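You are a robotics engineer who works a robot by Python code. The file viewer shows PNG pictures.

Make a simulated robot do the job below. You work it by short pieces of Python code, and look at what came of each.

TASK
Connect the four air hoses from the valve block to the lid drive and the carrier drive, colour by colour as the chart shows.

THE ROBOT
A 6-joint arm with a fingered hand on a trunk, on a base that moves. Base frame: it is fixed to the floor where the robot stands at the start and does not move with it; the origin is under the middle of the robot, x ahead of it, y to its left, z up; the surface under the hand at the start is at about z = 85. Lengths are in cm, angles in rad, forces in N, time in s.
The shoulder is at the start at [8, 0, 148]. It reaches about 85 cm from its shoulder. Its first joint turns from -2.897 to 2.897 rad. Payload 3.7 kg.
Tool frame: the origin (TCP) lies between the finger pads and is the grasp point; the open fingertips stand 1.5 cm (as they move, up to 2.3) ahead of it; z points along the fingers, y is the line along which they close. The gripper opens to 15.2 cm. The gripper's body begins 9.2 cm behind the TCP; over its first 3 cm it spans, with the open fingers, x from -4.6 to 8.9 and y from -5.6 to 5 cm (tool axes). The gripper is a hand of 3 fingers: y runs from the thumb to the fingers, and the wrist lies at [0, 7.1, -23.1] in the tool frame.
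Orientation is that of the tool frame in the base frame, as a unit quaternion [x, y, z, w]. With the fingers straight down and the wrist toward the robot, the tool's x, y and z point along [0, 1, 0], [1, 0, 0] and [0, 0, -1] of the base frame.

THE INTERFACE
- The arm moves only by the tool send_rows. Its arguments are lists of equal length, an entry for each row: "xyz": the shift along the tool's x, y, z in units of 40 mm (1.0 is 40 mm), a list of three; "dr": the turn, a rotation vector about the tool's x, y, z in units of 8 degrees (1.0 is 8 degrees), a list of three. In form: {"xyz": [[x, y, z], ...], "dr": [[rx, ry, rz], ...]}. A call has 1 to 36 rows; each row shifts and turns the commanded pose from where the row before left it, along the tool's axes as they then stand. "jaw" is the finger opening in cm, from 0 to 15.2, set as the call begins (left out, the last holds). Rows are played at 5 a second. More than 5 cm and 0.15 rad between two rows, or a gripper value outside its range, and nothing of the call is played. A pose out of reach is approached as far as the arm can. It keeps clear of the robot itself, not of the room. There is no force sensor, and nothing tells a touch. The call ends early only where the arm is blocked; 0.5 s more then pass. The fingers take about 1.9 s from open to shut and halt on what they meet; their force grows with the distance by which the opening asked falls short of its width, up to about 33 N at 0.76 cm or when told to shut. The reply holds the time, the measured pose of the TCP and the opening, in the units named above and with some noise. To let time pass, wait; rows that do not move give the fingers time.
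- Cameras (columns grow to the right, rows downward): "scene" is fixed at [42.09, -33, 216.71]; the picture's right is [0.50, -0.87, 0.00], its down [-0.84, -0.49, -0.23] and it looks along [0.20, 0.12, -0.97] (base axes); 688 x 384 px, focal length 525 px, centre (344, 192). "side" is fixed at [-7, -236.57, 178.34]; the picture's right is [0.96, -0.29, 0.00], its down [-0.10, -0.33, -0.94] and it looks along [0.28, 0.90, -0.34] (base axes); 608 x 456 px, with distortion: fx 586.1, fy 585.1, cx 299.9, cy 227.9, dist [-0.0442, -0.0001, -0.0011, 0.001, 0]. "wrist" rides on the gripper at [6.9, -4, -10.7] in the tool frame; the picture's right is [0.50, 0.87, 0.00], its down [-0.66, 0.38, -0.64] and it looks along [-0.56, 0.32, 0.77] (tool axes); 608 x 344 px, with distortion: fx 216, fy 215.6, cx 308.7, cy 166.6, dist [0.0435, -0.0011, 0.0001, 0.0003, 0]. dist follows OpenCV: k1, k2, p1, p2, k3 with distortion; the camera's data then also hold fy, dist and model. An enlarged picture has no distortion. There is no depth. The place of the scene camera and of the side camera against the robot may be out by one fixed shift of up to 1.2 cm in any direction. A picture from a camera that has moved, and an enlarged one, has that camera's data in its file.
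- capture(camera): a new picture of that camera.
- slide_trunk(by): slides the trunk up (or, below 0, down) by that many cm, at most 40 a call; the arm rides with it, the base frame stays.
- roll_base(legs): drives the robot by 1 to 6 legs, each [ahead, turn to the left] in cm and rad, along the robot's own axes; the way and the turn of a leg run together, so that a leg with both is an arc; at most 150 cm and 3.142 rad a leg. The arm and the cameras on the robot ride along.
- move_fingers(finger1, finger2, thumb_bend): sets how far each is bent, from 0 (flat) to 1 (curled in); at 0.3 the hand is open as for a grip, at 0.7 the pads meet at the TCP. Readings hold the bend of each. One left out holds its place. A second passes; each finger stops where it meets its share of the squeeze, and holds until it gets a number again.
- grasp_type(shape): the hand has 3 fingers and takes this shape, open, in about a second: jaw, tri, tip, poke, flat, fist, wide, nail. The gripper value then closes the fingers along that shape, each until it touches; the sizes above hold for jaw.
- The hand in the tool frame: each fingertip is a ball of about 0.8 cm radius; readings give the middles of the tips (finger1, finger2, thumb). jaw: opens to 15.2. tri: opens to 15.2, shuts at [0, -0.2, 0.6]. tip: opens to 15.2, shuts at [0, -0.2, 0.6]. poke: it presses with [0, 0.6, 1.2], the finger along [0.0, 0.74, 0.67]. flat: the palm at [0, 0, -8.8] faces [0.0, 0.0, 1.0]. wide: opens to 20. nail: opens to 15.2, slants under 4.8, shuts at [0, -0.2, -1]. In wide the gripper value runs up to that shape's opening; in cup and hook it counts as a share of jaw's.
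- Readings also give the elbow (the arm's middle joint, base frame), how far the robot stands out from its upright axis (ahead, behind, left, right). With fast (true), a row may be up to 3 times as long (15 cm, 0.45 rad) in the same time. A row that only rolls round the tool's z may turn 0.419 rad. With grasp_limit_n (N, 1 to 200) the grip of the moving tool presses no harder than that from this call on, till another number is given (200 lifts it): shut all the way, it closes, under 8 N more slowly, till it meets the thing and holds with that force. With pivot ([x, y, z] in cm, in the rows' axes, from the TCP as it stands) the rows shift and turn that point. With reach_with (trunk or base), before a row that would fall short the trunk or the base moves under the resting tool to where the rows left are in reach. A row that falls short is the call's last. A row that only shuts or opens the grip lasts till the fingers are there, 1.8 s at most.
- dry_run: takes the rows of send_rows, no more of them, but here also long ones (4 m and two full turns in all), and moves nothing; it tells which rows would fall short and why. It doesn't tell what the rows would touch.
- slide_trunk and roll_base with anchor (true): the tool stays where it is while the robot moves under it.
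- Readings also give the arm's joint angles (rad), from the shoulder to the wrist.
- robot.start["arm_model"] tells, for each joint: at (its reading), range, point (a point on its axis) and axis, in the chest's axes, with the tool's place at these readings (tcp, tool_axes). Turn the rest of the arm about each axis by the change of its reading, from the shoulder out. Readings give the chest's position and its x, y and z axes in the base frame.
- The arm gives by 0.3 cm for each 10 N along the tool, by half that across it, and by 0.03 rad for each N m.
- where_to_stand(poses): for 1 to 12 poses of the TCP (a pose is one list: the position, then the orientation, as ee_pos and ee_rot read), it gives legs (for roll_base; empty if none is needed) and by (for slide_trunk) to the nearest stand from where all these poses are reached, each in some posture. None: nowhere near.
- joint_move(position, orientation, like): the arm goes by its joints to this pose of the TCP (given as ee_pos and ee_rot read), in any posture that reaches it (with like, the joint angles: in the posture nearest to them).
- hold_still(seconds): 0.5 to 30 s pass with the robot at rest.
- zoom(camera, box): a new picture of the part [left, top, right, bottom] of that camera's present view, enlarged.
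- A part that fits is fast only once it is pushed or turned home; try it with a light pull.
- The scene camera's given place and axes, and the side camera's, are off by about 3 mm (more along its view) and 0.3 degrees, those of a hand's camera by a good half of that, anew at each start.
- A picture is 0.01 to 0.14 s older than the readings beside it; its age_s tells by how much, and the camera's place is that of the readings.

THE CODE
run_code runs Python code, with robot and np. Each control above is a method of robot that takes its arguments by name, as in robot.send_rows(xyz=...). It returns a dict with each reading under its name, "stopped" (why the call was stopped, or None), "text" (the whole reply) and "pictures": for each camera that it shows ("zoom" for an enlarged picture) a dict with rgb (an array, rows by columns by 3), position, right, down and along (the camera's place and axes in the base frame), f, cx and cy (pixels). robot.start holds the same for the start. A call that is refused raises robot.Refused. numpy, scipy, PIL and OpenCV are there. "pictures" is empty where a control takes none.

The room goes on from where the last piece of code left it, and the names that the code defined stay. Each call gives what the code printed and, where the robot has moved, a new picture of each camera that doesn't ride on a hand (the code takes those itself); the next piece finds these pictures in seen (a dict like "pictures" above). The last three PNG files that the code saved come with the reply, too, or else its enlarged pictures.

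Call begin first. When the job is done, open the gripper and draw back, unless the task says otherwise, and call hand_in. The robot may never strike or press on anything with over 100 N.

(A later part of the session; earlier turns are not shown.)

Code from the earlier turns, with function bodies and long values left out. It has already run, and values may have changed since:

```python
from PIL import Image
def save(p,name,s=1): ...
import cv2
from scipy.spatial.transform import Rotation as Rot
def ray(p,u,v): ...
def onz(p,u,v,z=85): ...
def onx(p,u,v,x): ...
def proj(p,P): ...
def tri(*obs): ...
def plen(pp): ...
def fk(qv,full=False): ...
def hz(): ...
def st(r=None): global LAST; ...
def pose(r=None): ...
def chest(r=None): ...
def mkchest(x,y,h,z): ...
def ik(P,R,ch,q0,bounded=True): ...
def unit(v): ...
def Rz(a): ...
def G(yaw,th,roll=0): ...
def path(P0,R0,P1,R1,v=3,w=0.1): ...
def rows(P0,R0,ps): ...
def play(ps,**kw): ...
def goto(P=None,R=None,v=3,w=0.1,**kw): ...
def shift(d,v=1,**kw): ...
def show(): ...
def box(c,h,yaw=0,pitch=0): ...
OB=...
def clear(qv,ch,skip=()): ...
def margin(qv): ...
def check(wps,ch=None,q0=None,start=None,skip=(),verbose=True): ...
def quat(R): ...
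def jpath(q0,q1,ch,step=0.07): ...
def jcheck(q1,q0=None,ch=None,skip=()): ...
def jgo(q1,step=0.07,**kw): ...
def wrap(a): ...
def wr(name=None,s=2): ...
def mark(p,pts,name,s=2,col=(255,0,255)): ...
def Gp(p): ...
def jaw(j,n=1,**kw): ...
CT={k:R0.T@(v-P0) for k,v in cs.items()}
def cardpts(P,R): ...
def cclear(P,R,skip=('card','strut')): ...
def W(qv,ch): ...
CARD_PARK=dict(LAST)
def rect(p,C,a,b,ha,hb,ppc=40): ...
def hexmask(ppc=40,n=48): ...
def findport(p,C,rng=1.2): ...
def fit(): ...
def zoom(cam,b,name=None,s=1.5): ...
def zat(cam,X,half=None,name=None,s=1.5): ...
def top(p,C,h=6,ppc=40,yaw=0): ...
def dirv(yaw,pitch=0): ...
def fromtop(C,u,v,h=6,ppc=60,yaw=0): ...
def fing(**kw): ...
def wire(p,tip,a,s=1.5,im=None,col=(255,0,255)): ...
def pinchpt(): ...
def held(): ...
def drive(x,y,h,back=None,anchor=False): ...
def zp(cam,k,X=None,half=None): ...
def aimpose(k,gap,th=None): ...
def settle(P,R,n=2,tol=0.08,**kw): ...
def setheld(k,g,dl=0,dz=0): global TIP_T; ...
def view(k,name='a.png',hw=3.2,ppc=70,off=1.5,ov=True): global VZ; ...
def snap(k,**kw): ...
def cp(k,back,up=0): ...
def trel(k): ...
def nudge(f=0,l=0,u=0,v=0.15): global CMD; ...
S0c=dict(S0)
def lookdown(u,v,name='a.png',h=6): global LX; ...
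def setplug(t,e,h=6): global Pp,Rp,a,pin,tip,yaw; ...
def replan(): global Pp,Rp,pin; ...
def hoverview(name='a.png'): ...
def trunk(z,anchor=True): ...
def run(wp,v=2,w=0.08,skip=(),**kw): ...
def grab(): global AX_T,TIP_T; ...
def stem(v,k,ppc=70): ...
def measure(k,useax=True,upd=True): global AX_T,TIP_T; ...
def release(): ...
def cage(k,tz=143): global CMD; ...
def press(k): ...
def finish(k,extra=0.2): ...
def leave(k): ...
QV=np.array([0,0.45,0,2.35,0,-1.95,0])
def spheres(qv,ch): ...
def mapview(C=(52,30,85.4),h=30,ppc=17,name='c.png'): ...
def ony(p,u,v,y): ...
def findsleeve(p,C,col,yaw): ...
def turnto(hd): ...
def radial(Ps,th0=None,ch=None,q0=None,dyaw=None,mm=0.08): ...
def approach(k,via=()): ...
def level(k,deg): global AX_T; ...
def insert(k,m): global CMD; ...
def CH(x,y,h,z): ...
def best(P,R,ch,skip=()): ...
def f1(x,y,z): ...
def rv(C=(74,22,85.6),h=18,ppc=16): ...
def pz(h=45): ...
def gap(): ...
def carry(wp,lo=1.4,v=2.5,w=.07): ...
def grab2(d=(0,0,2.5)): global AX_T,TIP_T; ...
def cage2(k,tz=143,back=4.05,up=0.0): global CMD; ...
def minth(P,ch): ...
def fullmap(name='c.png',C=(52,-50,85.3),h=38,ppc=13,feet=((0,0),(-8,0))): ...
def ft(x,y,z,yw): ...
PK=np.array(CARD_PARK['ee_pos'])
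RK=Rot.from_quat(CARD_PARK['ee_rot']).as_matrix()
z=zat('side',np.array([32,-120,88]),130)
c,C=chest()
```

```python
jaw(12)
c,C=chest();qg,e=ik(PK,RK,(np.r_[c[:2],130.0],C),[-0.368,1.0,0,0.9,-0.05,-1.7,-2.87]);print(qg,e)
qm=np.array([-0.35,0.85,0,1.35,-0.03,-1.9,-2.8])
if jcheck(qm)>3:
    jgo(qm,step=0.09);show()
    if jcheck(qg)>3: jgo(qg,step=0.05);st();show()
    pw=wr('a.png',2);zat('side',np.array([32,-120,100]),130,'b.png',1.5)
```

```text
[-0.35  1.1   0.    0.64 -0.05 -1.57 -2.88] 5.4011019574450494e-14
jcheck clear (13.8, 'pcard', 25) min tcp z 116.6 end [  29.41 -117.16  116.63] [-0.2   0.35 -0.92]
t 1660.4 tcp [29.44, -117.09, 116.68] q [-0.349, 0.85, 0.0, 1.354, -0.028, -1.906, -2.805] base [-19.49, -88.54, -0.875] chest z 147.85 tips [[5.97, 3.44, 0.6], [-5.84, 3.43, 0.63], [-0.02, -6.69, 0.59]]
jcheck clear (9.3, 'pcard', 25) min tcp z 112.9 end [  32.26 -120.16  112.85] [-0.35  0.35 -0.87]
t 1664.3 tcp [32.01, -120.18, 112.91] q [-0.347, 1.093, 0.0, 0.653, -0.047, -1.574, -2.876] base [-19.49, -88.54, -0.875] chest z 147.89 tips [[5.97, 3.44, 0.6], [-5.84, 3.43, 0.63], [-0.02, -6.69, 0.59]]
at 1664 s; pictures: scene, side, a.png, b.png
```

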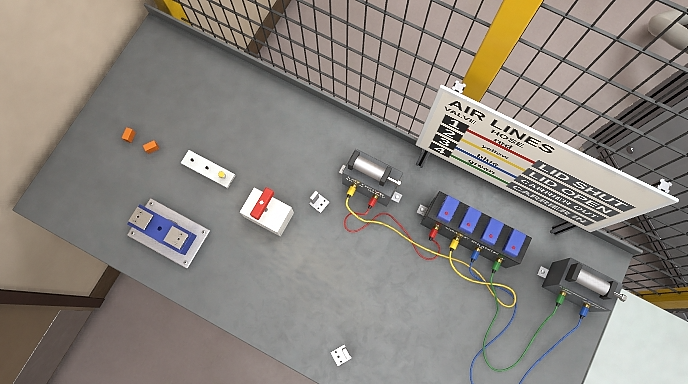

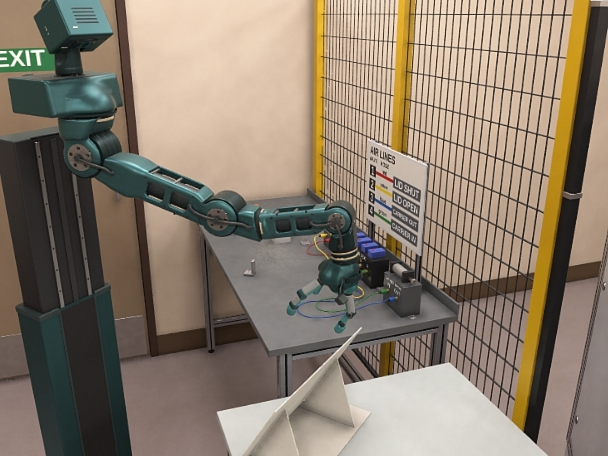

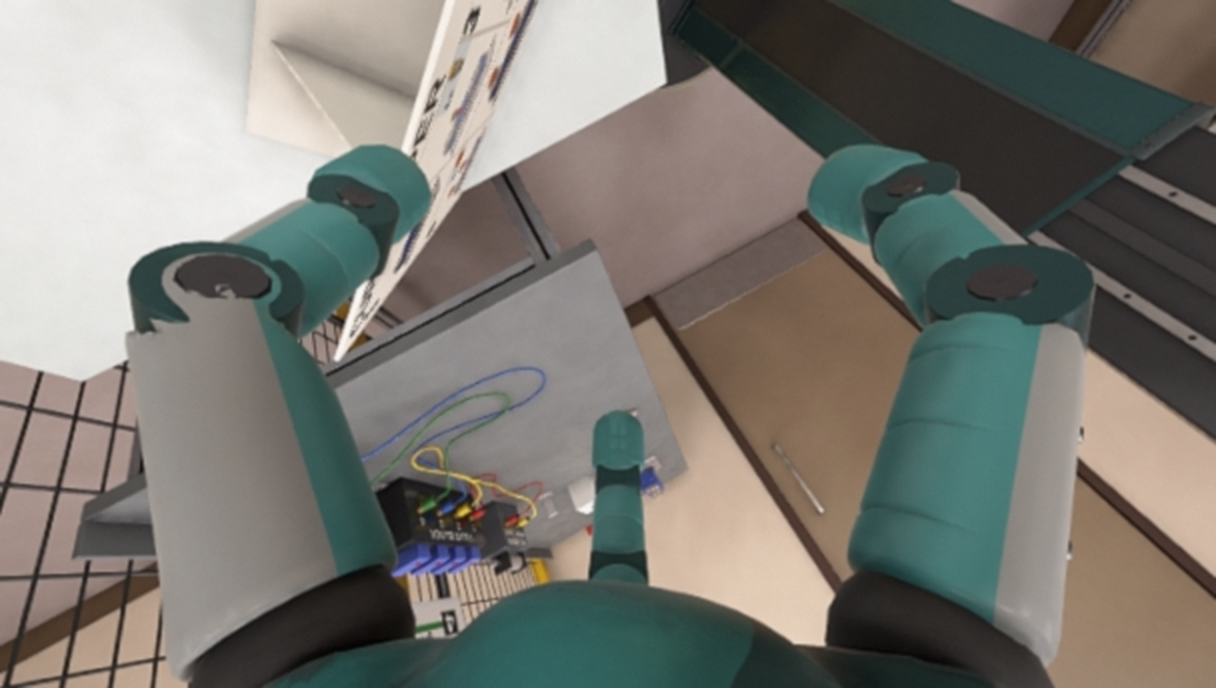

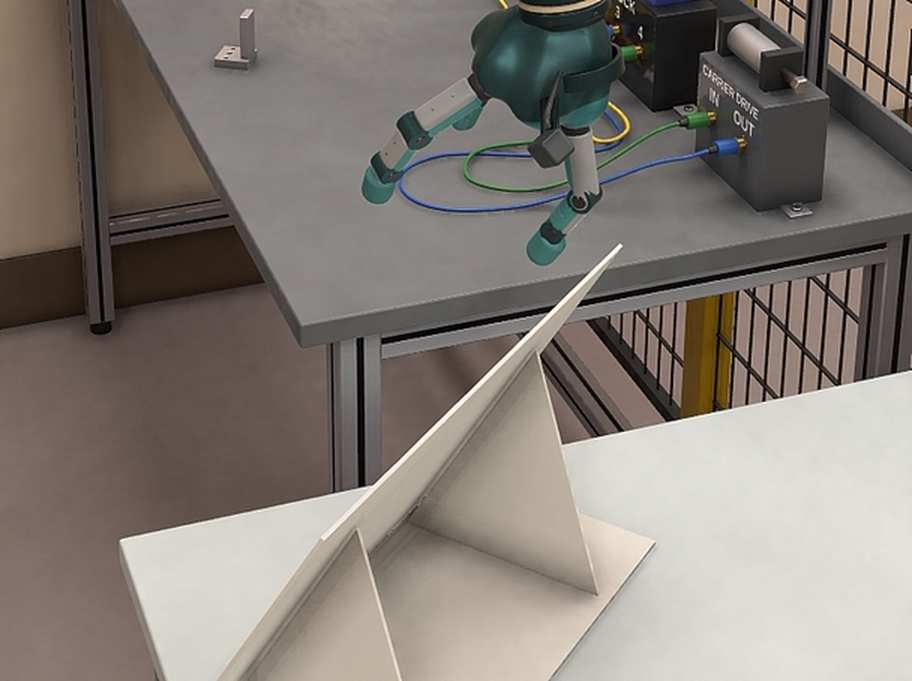

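```python
zs=zat('side',np.array([32,-120,100]),130)
TLx,e=tri((pw,338/2,358/2),(zs,620/1.5,245/1.5));print('TL',TLx,e,'in grasp frame',RK.T@(TLx-PK))
E=onz(pw,447/2,0,TLx[2]);print('edge pt',E,RK.T@(E-PK))
trunk(137,anchor=False);st();show();pw=wr('a.png',2);zat('side',np.array([32,-120,98]),90,'b.png',1.5)
```

```text
TL [  49.56 -107.83   97.8 ] [0.12, 0.12] in grasp frame [-20.98  -1.53  -4.14]
edge pt [  32.18 -123.34   97.8 ] [ 2.29 -0.53 -3.51]
trunk None 136.98
t 1666.7 tcp [32.18, -120.13, 101.87] q [-0.347, 1.094, 0.0, 0.649, -0.047, -1.573, -2.876] base [-19.49, -88.54, -0.875] chest z 136.98 tips [[5.97, 3.44, 0.6], [-5.84, 3.43, 0.63], [-0.02, -6.69, 0.59]]
at 1667 s; pictures: scene, side, a.png, b.png
```

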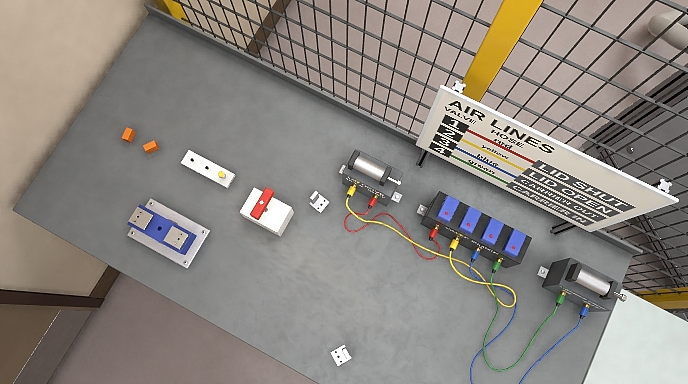

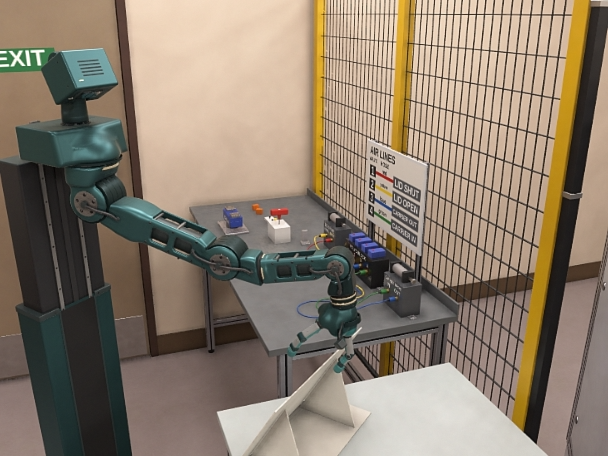

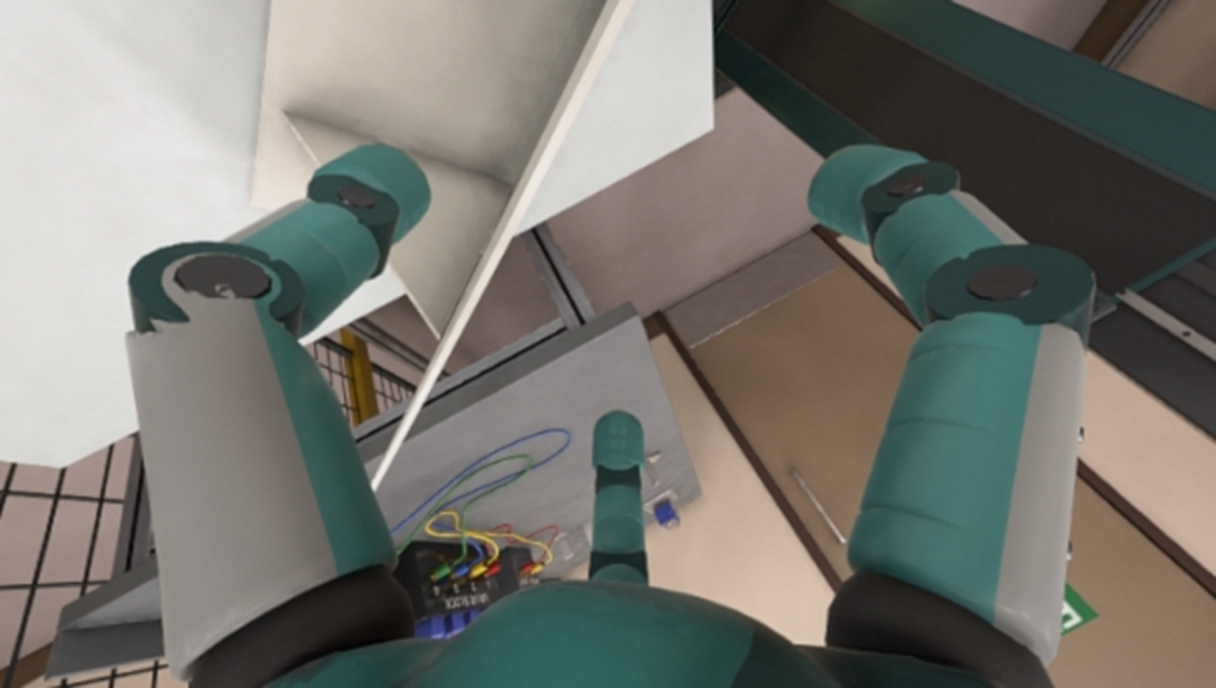

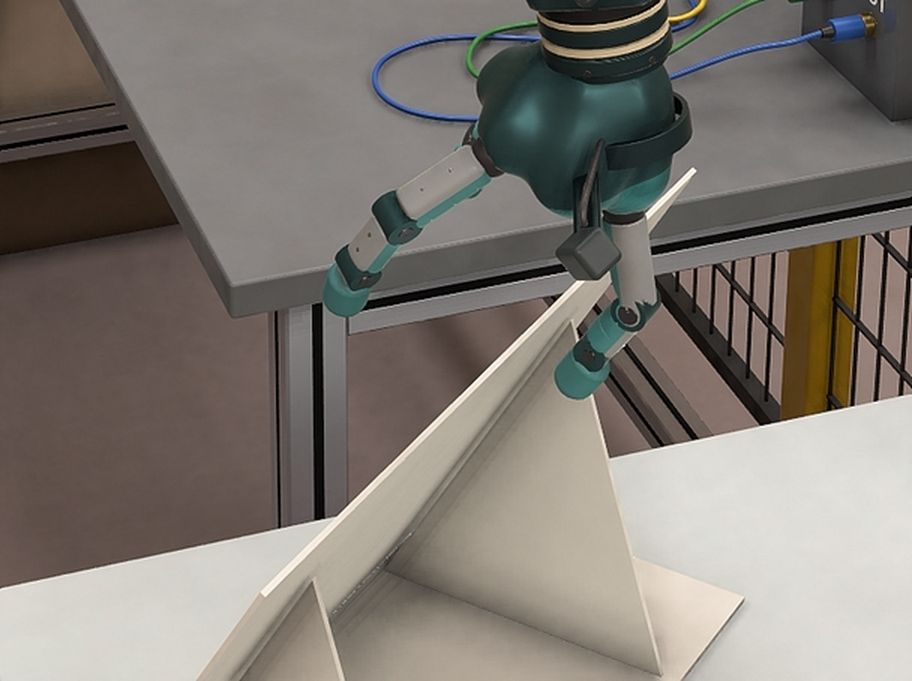

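```python
trunk(129.8,anchor=False);st();goto(PK+RK@[0,-0.3,0.25],RK,v=0.5);show()
jaw(0,grasp_limit_n=30);st(robot.hold_still(seconds=0.5));show();print(LAST['opening'],LAST['bend'])
PG,RG=pose();i0=zat('side',np.array([32,-120,88]),130)['rgb']
trunk(133,anchor=False);st(robot.hold_still(seconds=0.5));show()
i1=zat('side',np.array([32,-120,88]),130)['rgb'];save(np.hstack([i0,i1]),'b.png',1.2);wr('a.png',1.5)
```

```text
trunk None 129.89
t 1669.2 tcp [32.46, -120.31, 94.64] q [-0.351, 1.096, 0.0, 0.642, -0.051, -1.559, -2.882] base [-19.49, -88.54, -0.875] chest z 129.89 tips [[5.97, 3.44, 0.6], [-5.84, 3.43, 0.63], [-0.02, -6.69, 0.59]]
t 1674.6 tcp [32.49, -120.22, 94.57] q [-0.353, 1.098, 0.0, 0.635, -0.052, -1.555, -2.88] base [-19.49, -88.54, -0.875] chest z 129.89 tips [[0.55, 0.28, 0.58], [-0.54, 0.27, 0.54], [0.04, -1.05, 0.64]]
0.19 [0.71, 0.71, 0.69]
trunk None 132.81
t 1676.1 tcp [32.45, -120.31, 97.73] q [-0.351, 1.1, 0.0, 0.641, -0.051, -1.557, -2.882] base [-19.49, -88.54, -0.875] chest z 132.81 tips [[0.43, 0.31, 0.56], [-0.54, 0.27, 0.54], [0.04, -1.05, 0.64]]
at 1676 s; pictures: scene, side, b.png, a.png
```

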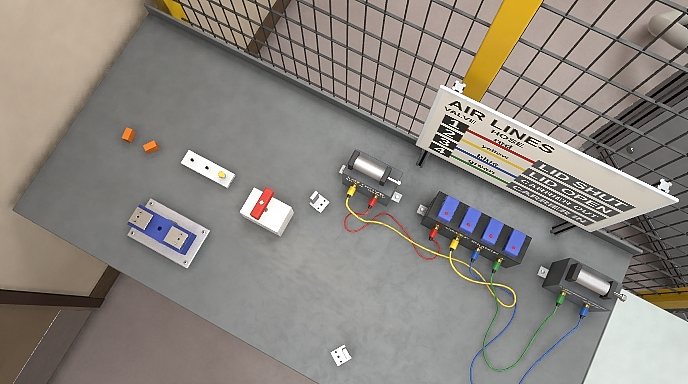

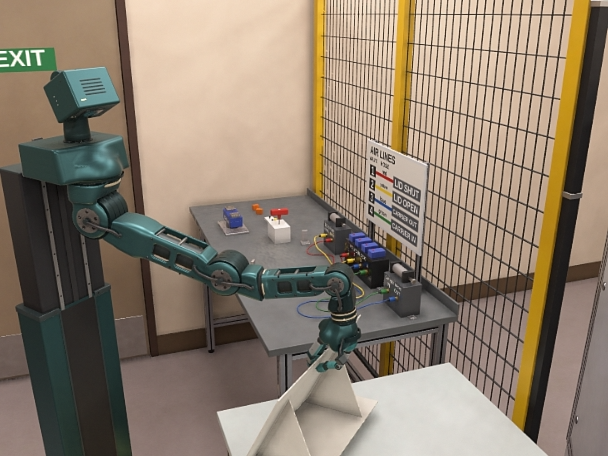

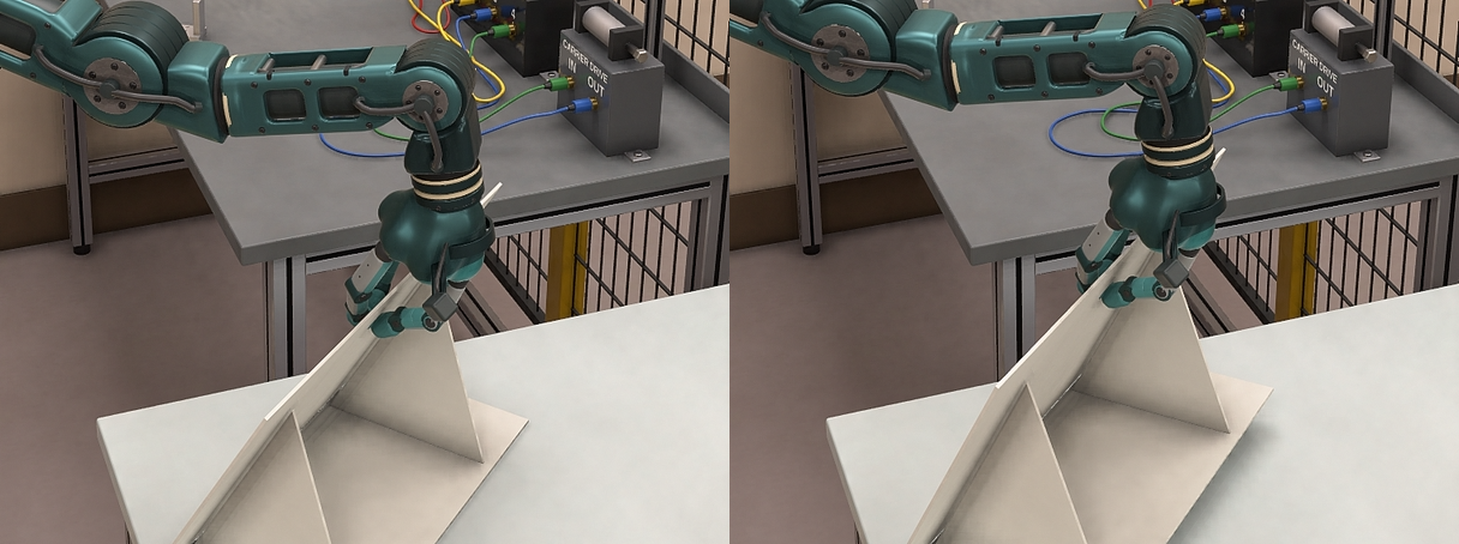

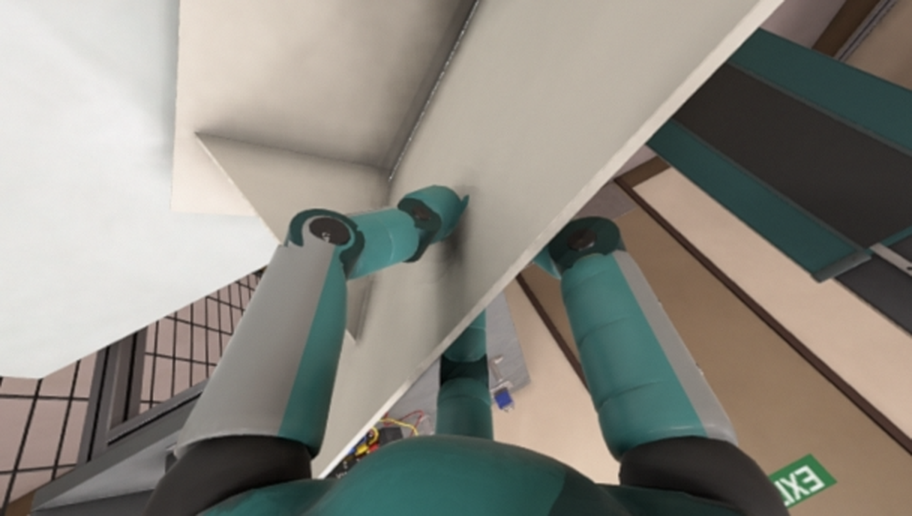

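```python
OB.pop('pcard',None)
trunk(148,anchor=False);st()
qc=np.array([-0.39,1.0,0,1.1,-0.06,-1.92,-2.87])
print(W(qc,chest()),cclear(*W(qc,chest())))
jgo(qc,step=0.03);st();show();print(cclear(*pose()))
for hd in (-90,):
    r=st(robot.roll_base(legs=[[0,float(np.radians(hd)-LAST['robot x, y, heading'][2])]]));print(r['stopped'],r['robot x, y, heading'],cclear(*pose()))
r=st(robot.roll_base(legs=[[-27,0]]));print(r['stopped'],r['robot x, y, heading'],cclear(*pose()));show()
```

```text
trunk None 147.74
(array([  30.5 , -116.71,  118.85]), array([[-0.7 , -0.62, -0.35],
       [-0.71,  0.61,  0.34],
       [ 0.  ,  0.49, -0.87]])) [(11.5, 'table'), (22.2, 'white'), (31.4, 'plugCO')]
t 1683.9 tcp [30.46, -116.68, 118.93] q [-0.389, 1.0, 0.0, 1.105, -0.061, -1.923, -2.866] base [-19.49, -88.54, -0.875] chest z 147.74 tips [[0.43, 0.31, 0.56], [-0.52, 0.36, 0.42], [0.04, -1.05, 0.64]]
[(11.5, 'table'), (22.3, 'white'), (31.5, 'plugCO')]
None [-19.23, -88.6, -1.564] [(23.1, 'white'), (40.8, 'table'), (67.5, 'plugCO')]
None [-20.24, -61.83, -1.564] [(18.0, 'table'), (23.2, 'white'), (52.9, 'plugCO')]
t 1688.8 tcp [0.77, -115.44, 118.97] q [-0.389, 0.998, 0.0, 1.105, -0.061, -1.923, -2.866] base [-20.24, -61.83, -1.564] chest z 147.85 tips [[0.43, 0.31, 0.56], [-0.52, 0.36, 0.42], [0.04, -1.05, 0.64]]
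at 1689 s; pictures: scene, side
```

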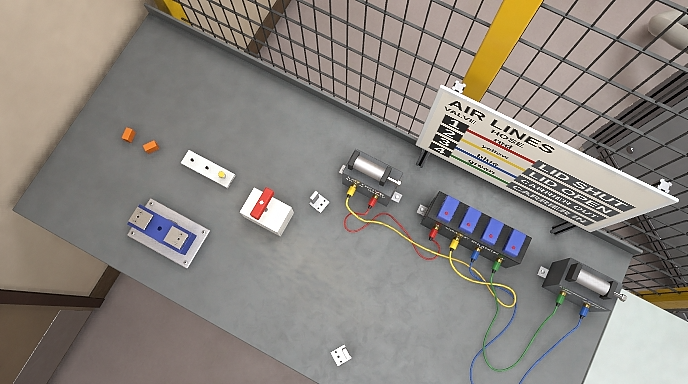

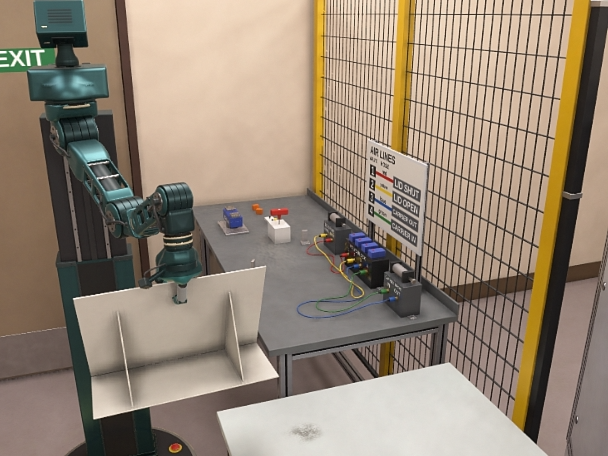

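```python
def cardov(cam,name,half=130,s=1.5):
    P0,R0=pose();z=zat(cam,P0+R0@[0,-6,12],half);im=np.array(Image.fromarray(z['rgb']).resize((int(z['rgb'].shape[1]*s),int(z['rgb'].shape[0]*s)),Image.LANCZOS))
    pts={kk:tuple(((proj(z,P0+R0@v)+.5)*s-.5).round().astype(int).tolist()) for kk,v in CT.items()}
    for a_,b_ in [('TL','TR'),('TR','BR'),('BR','BL'),('BL','TL'),('BL','KL'),('KL','KR'),('KR','BR')]: cv2.line(im,pts[a_],pts[b_],(255,0,255),1)
    save(im,name);return z
cardov('side','a.png',140)
P0,R0=pose();print({kk:(P0+R0@v).round(1) for kk,v in CT.items()})
```

```text
{'TL': array([  21.3, -116.6,  122.2]), 'TR': array([ -19.8, -119.3,  121.7]), 'BL': array([  20.8, -103.3,   95.8]), 'BR': array([ -20.2, -106.1,   94.5]), 'KR': array([ -19.3, -125. ,   95.7]), 'KL': array([  21.7, -122.2,   97. ])}
at 1689 s; pictures: a.png
```

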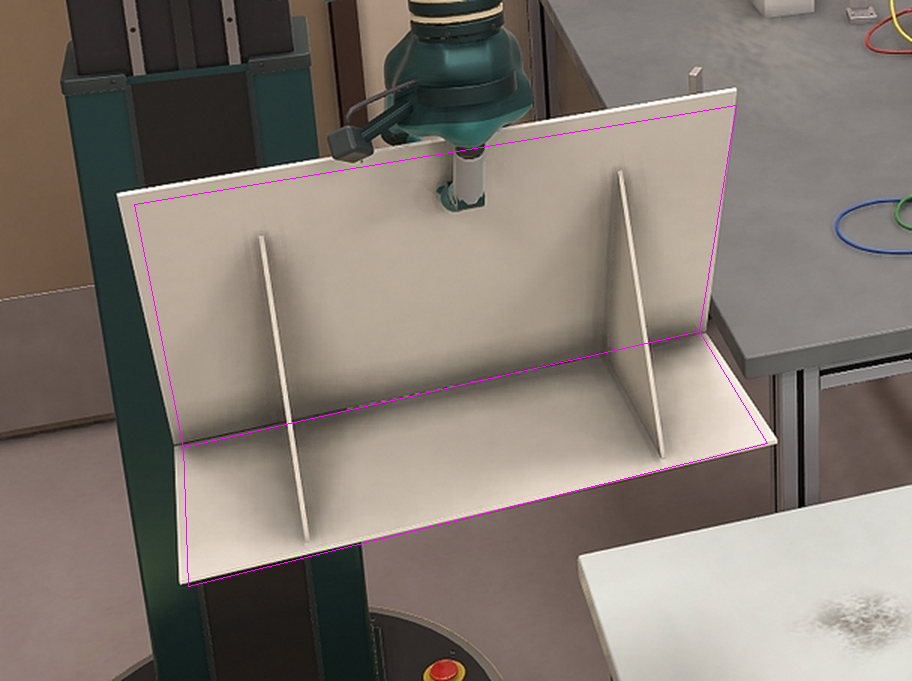

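```python
r=st(robot.roll_base(legs=[[0,float(np.radians(1.5)-LAST['robot x, y, heading'][2])]]));print(r['stopped'],r['robot x, y, heading'],cclear(*pose()))
P0,R0=pose();d=float(53.5-P0[0]);print(P0,d)
if not r['stopped']:
    r=st(robot.roll_base(legs=[[d,0]]));print(r['stopped'],r['robot x, y, heading'],cclear(*pose()))
st(robot.hold_still(seconds=1));show();P0,R0=pose();print({kk:(P0+R0@v).round(1) for kk,v in CT.items()})
cardov('side','a.png',90);cardov('scene','b.png',190)
```

```text
None [-19.7, -61.95, 0.028] [(5.0, 'br1'), (9.5, 'table'), (16.9, 'key')]
[ 33.3  -39.91 118.75] 20.200000000000003
None [0.31, -60.87, 0.027] [(6.3, 'plugV4'), (6.6, 'plugV3'), (6.9, 'plugV2')]
t 1696.2 tcp [53.71, -39.63, 118.79] q [-0.389, 1.0, 0.0, 1.101, -0.061, -1.922, -2.866] base [0.3, -60.87, 0.027] chest z 147.68 tips [[0.43, 0.31, 0.56], [-0.52, 0.36, 0.42], [0.04, -1.05, 0.64]]
{'TL': array([ 54.5, -19.1, 122. ]), 'TR': array([ 58. , -60.2, 121.5]), 'BL': array([ 41.1, -19.8,  95.7]), 'BR': array([ 44.6, -60.8,  94.4]), 'KR': array([ 63.6, -59.5,  95.4]), 'KL': array([ 60.1, -18.6,  96.7])}
at 1696 s; pictures: scene, side, a.png, b.png
```

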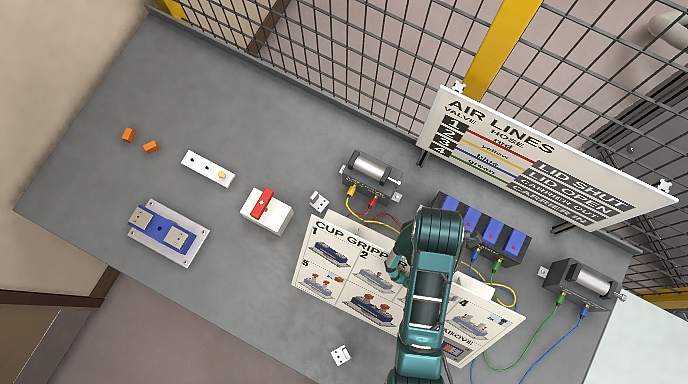

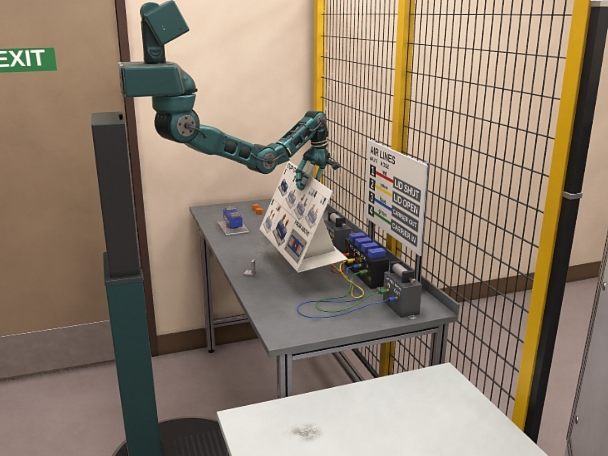

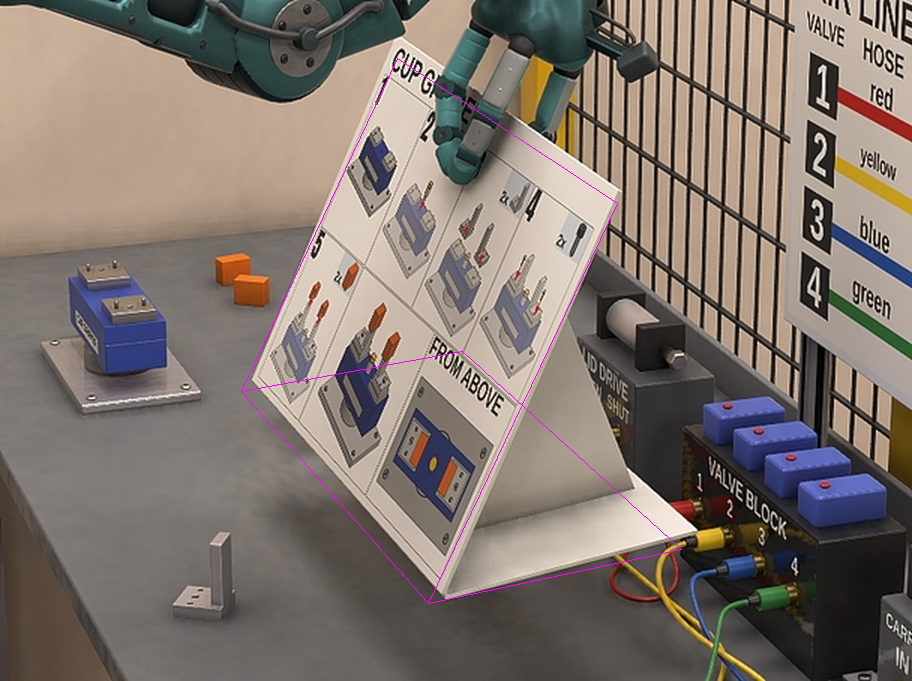

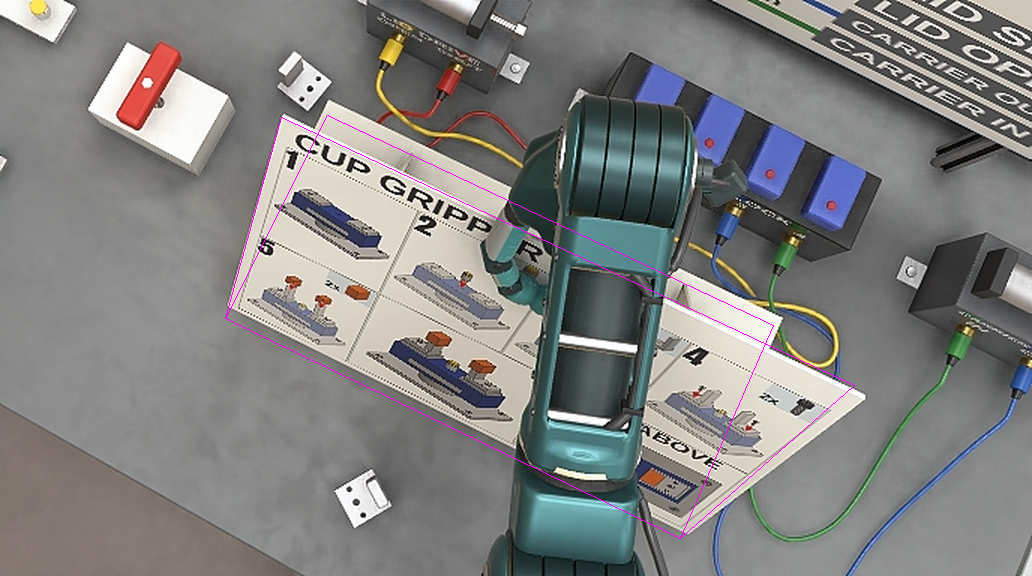

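```python
P0,R0=pose();R1=Rz(np.radians(1.6))@R0
goto(np.array([52.6,-40.2,P0[2]]),R1,v=0.5,w=.01);st()
trunk(LAST['chest position'][2]-8.2,anchor=False);st(robot.hold_still(seconds=1));show()
zat('side',np.array([54,-50,90]),60,'a.png');cardov('scene','b.png',190)
```

```text
trunk None 139.62
t 1700.1 tcp [52.59, -40.29, 110.6] q [-0.391, 0.96, 0.0, 1.189, -0.061, -1.97, -2.89] base [0.3, -60.87, 0.027] chest z 139.62 tips [[0.43, 0.31, 0.56], [-0.52, 0.36, 0.42], [0.04, -1.05, 0.64]]
at 1700 s; pictures: scene, side, a.png, b.png
```

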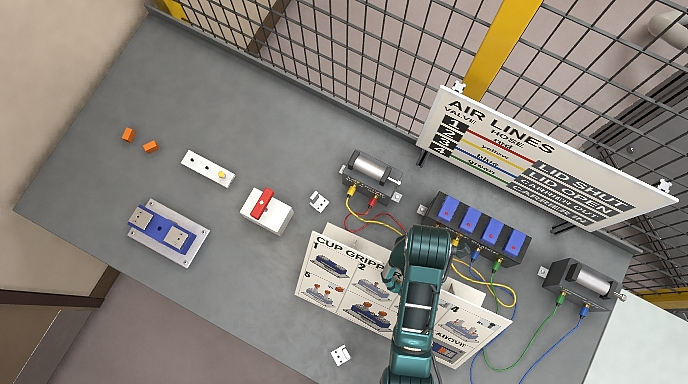

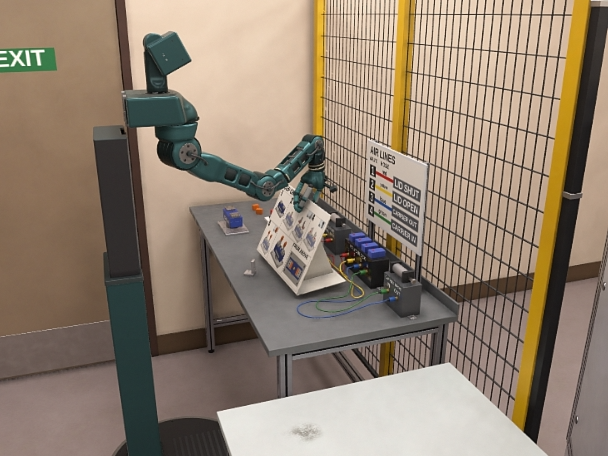

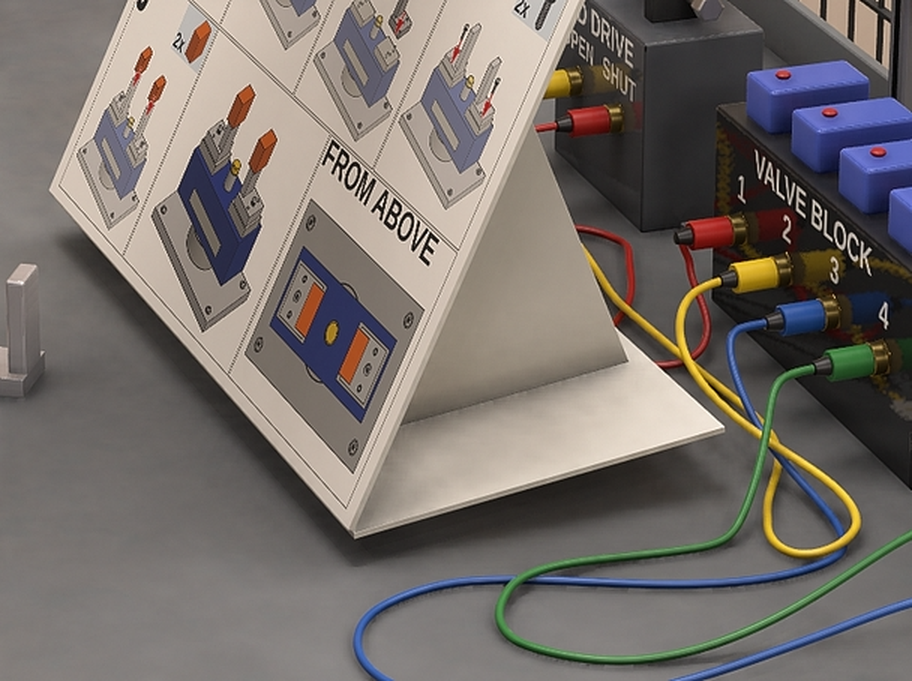

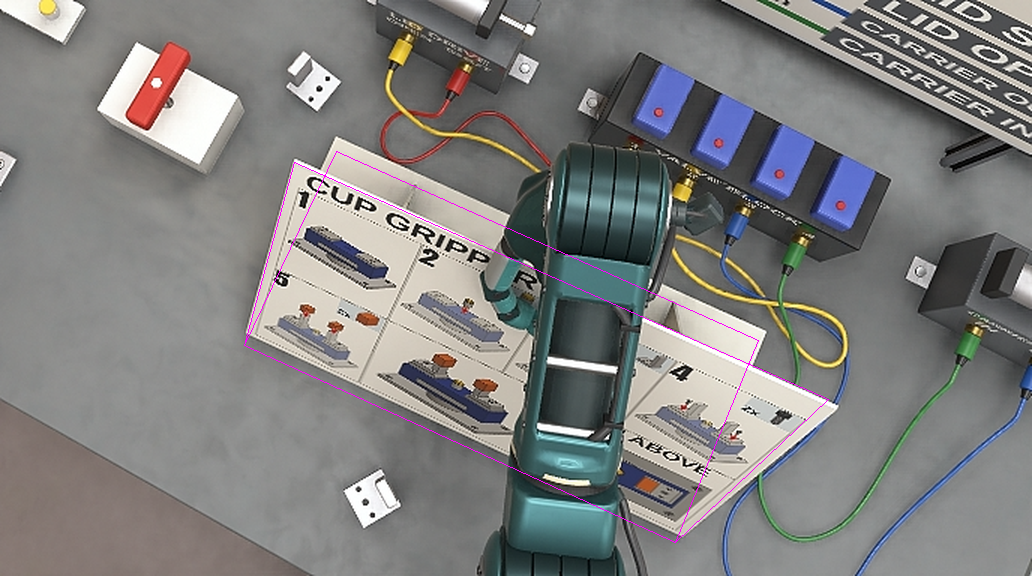

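```python
P0,R0=pose()
run([(np.array([53.1,-40.25,109.1]),R0),(np.array([54.0,-40.15,108.4]),R0),(np.array([55.9,-39.95,107.7]),R0)],v=0.35,w=.01);show()
zat('side',np.array([54,-50,90]),60,'a.png');zat('scene',np.array([54,-40,97]),190,'b.png')
```

```text
[ 53.1  -40.25 109.1 ] err 0.0 clear (15.6, 'valve', 30) margin 0.09 q [-0.39  0.95  0.    1.14 -0.06 -1.91 -2.89]
[ 54.   -40.15 108.4 ] err 0.0 clear (14.5, 'valve', 30) margin 0.11 q [-0.38  0.98  0.    1.06 -0.06 -1.86 -2.89]
[ 55.9  -39.95 107.7 ] err 0.0 clear (12.5, 'valve', 30) margin 0.11 q [-0.37  1.04  0.    0.88 -0.05 -1.75 -2.9 ]
t 1704.6 tcp [55.89, -40.14, 107.79] q [-0.37, 1.038, 0.0, 0.901, -0.052, -1.754, -2.906] base [0.3, -60.87, 0.027] chest z 139.56 tips [[0.46, 0.28, 0.43], [-0.52, 0.36, 0.42], [0.04, -1.05, 0.64]]
at 1705 s; pictures: scene, side, a.png, b.png
```

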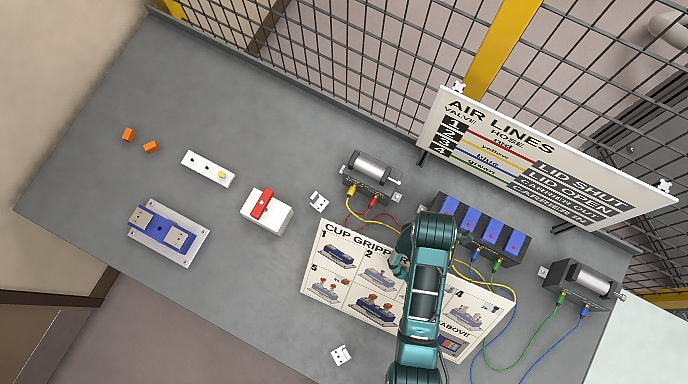

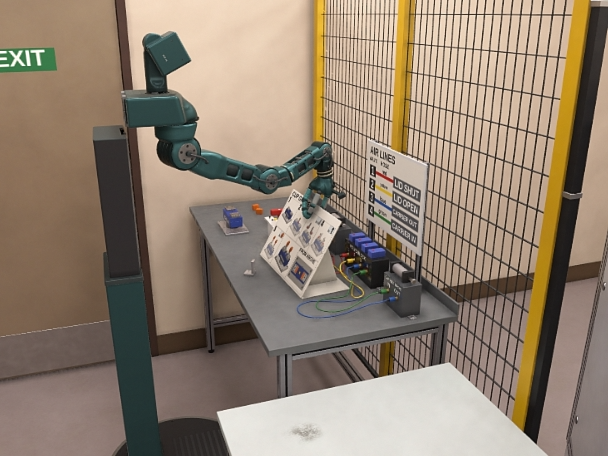

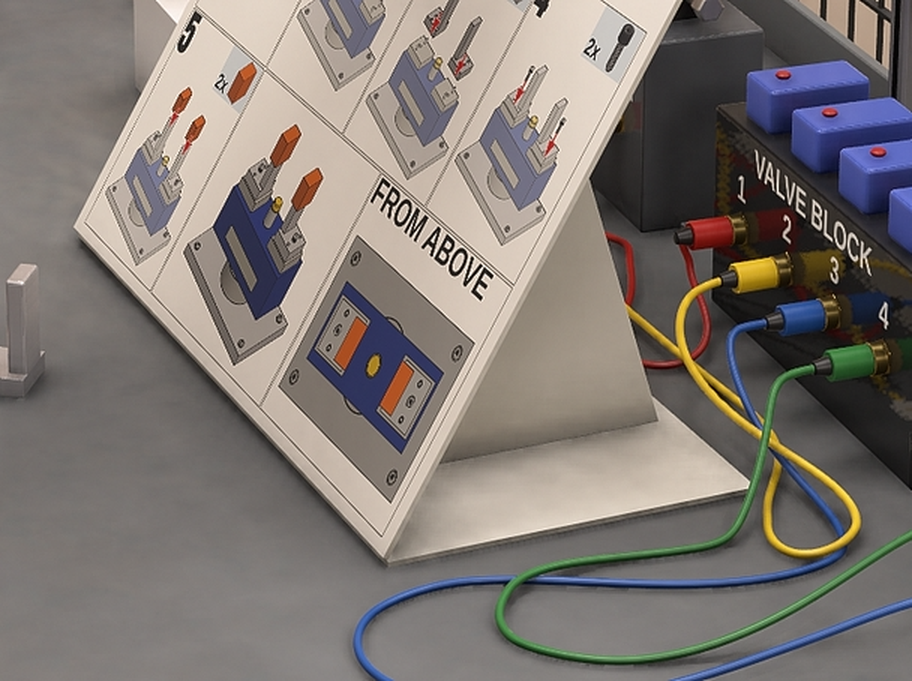

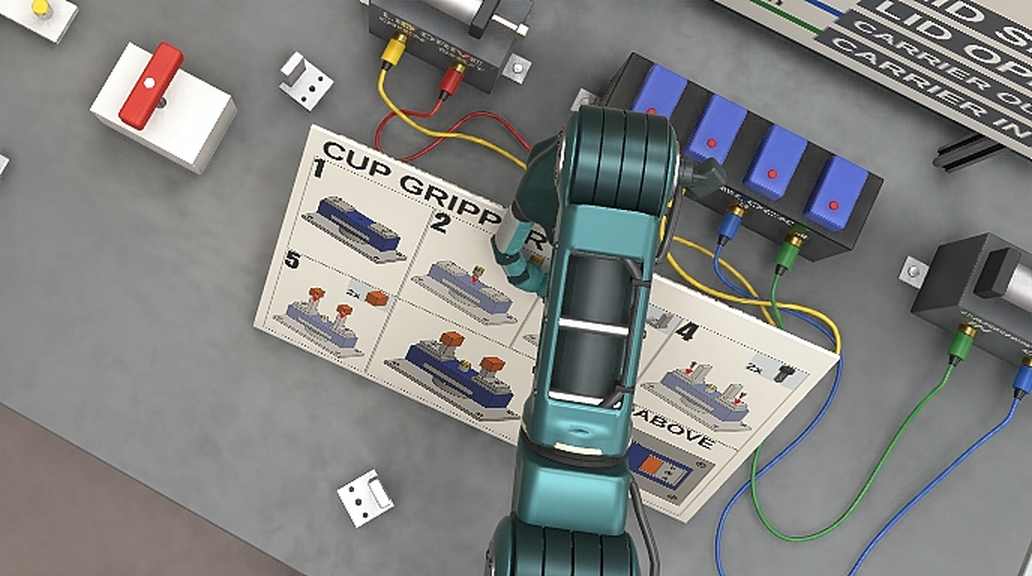

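```python
jaw(5);jaw(12);st(robot.hold_still(seconds=0.5))
trunk(148,anchor=False);st()
P0,R0=pose();run([(P0+[-4,0,4],R0)],v=1.5);show()
OB['card']=(np.array([52.8,-40.3,98.3]),Rz(np.radians(6.6)),np.array([9.8,21,13.4]))
q1=np.array([0.35,0.85,0,1.6,-0.05,-1.9,-2.7])
if jcheck(q1,skip=('card',))>3 and W(q1,chest())[0][2]>118: jgo(q1,step=0.06)
show();p=robot.capture(camera='scene')['pictures']['scene']
a0=robot.start['pictures']['scene']['rgb'][170:384,280:560];a1=p['rgb'][170:384,280:560]
save(np.hstack([a0,a1]),'a.png',2.7)
```

```text
trunk None 147.94
[ 51.88 -40.03 120.05] err 0.11 clear (18.4, 'valve', 25) margin 0.0 q [-0.4   0.96  0.    1.23 -0.06 -2.01 -2.89]
NOT RUN
t 1710.3 tcp [55.88, -40.03, 116.05] q [-0.372, 1.035, 0.0, 0.902, -0.052, -1.754, -2.904] base [0.3, -60.87, 0.027] chest z 147.94 tips [[5.88, 3.34, 0.65], [-5.86, 3.37, 0.64], [0.0, -6.77, 0.63]]
jcheck clear (15.3, 'valve', 25) min tcp z 116.1 end [ 58.41 -74.74 122.5 ] [-0.    0.26 -0.97]
t 1713.5 tcp [58.18, -74.65, 122.43] q [0.351, 0.845, 0.0, 1.614, -0.049, -1.909, -2.695] base [0.3, -60.87, 0.027] chest z 147.94 tips [[5.88, 3.34, 0.65], [-5.86, 3.37, 0.64], [0.0, -6.77, 0.63]]
at 1714 s; pictures: scene, side, a.png
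```

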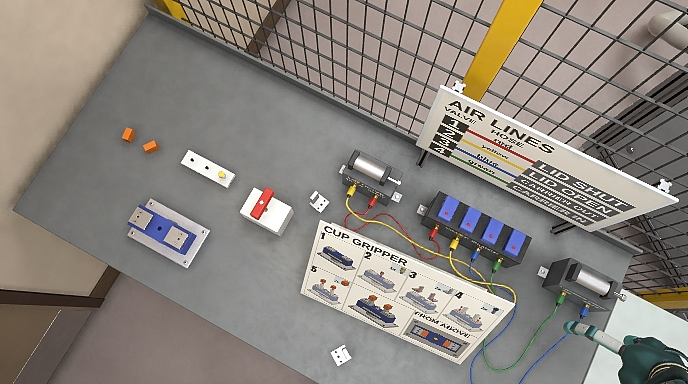

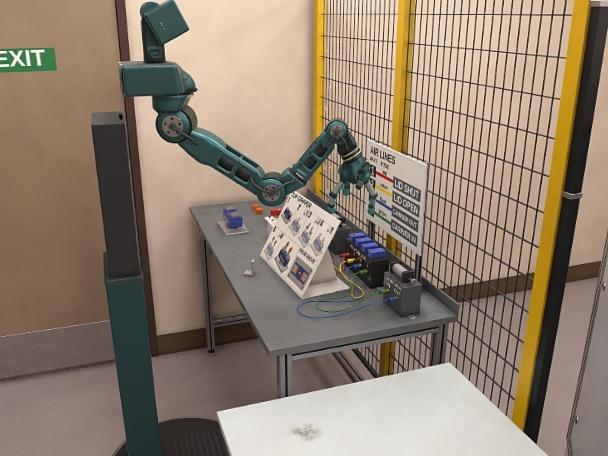

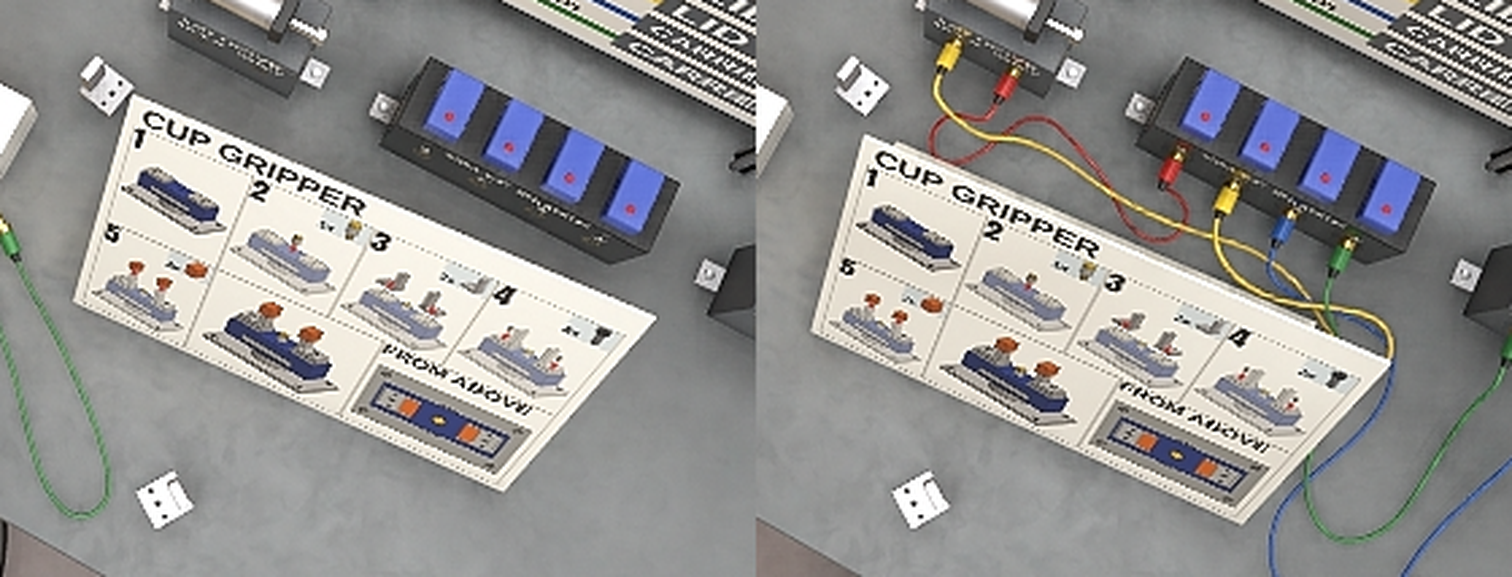

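```python
def corner(px,zz): return onz(S0c,280+(px[0]+.5)/2.7-.5,170+(px[1]+.5)/2.7-.5,zz)
OLD={'TL':((133,96),111.5),'TR':((657,317),111.5),'BL':((73,300),85.3),'BR':((503,490),85.3)}
NEW={'TL':(107,135),'TR':(636,362),'BL':(55,331),'BR':(487,523)}
for kk,(px,zz) in OLD.items():
    d=corner(NEW[kk],zz)-corner(px,zz);print(kk,corner(px,zz),corner(NEW[kk],zz),d,round(np.linalg.norm(d),2))
```

```text
TL [ 59.52 -19.68 111.5 ] [ 55.97 -19.51 111.5 ] [-3.55  0.17  0.  ] 3.56
TR [ 64.46 -61.   111.5 ] [ 60.8  -61.07 111.5 ] [-3.66 -0.07  0.  ] 3.66
BL [ 44.86 -21.11  85.3 ] [ 41.66 -21.13  85.3 ] [-3.2  -0.02  0.  ] 3.2
BR [ 49.69 -62.6   85.3 ] [ 46.5  -62.65  85.3 ] [-3.19 -0.05  0.  ] 3.19
at 1714 s; pictures: none, as the robot has not moved
```

```python
zat('scene',np.array([61.5,-25,85.5]),45,'a.png',1.6);zat('side',np.array([58,-58,86.5]),35,'b.png',1.6)
s0=robot.start['pictures']['side'];p2=robot.capture(camera='side')['pictures']['side']
save(np.hstack([s0['rgb'][180:310,250:380],p2['rgb'][180:310,250:380]]),'c.png',5)
```

```text
at 1714 s; pictures: a.png, b.png, c.png
```

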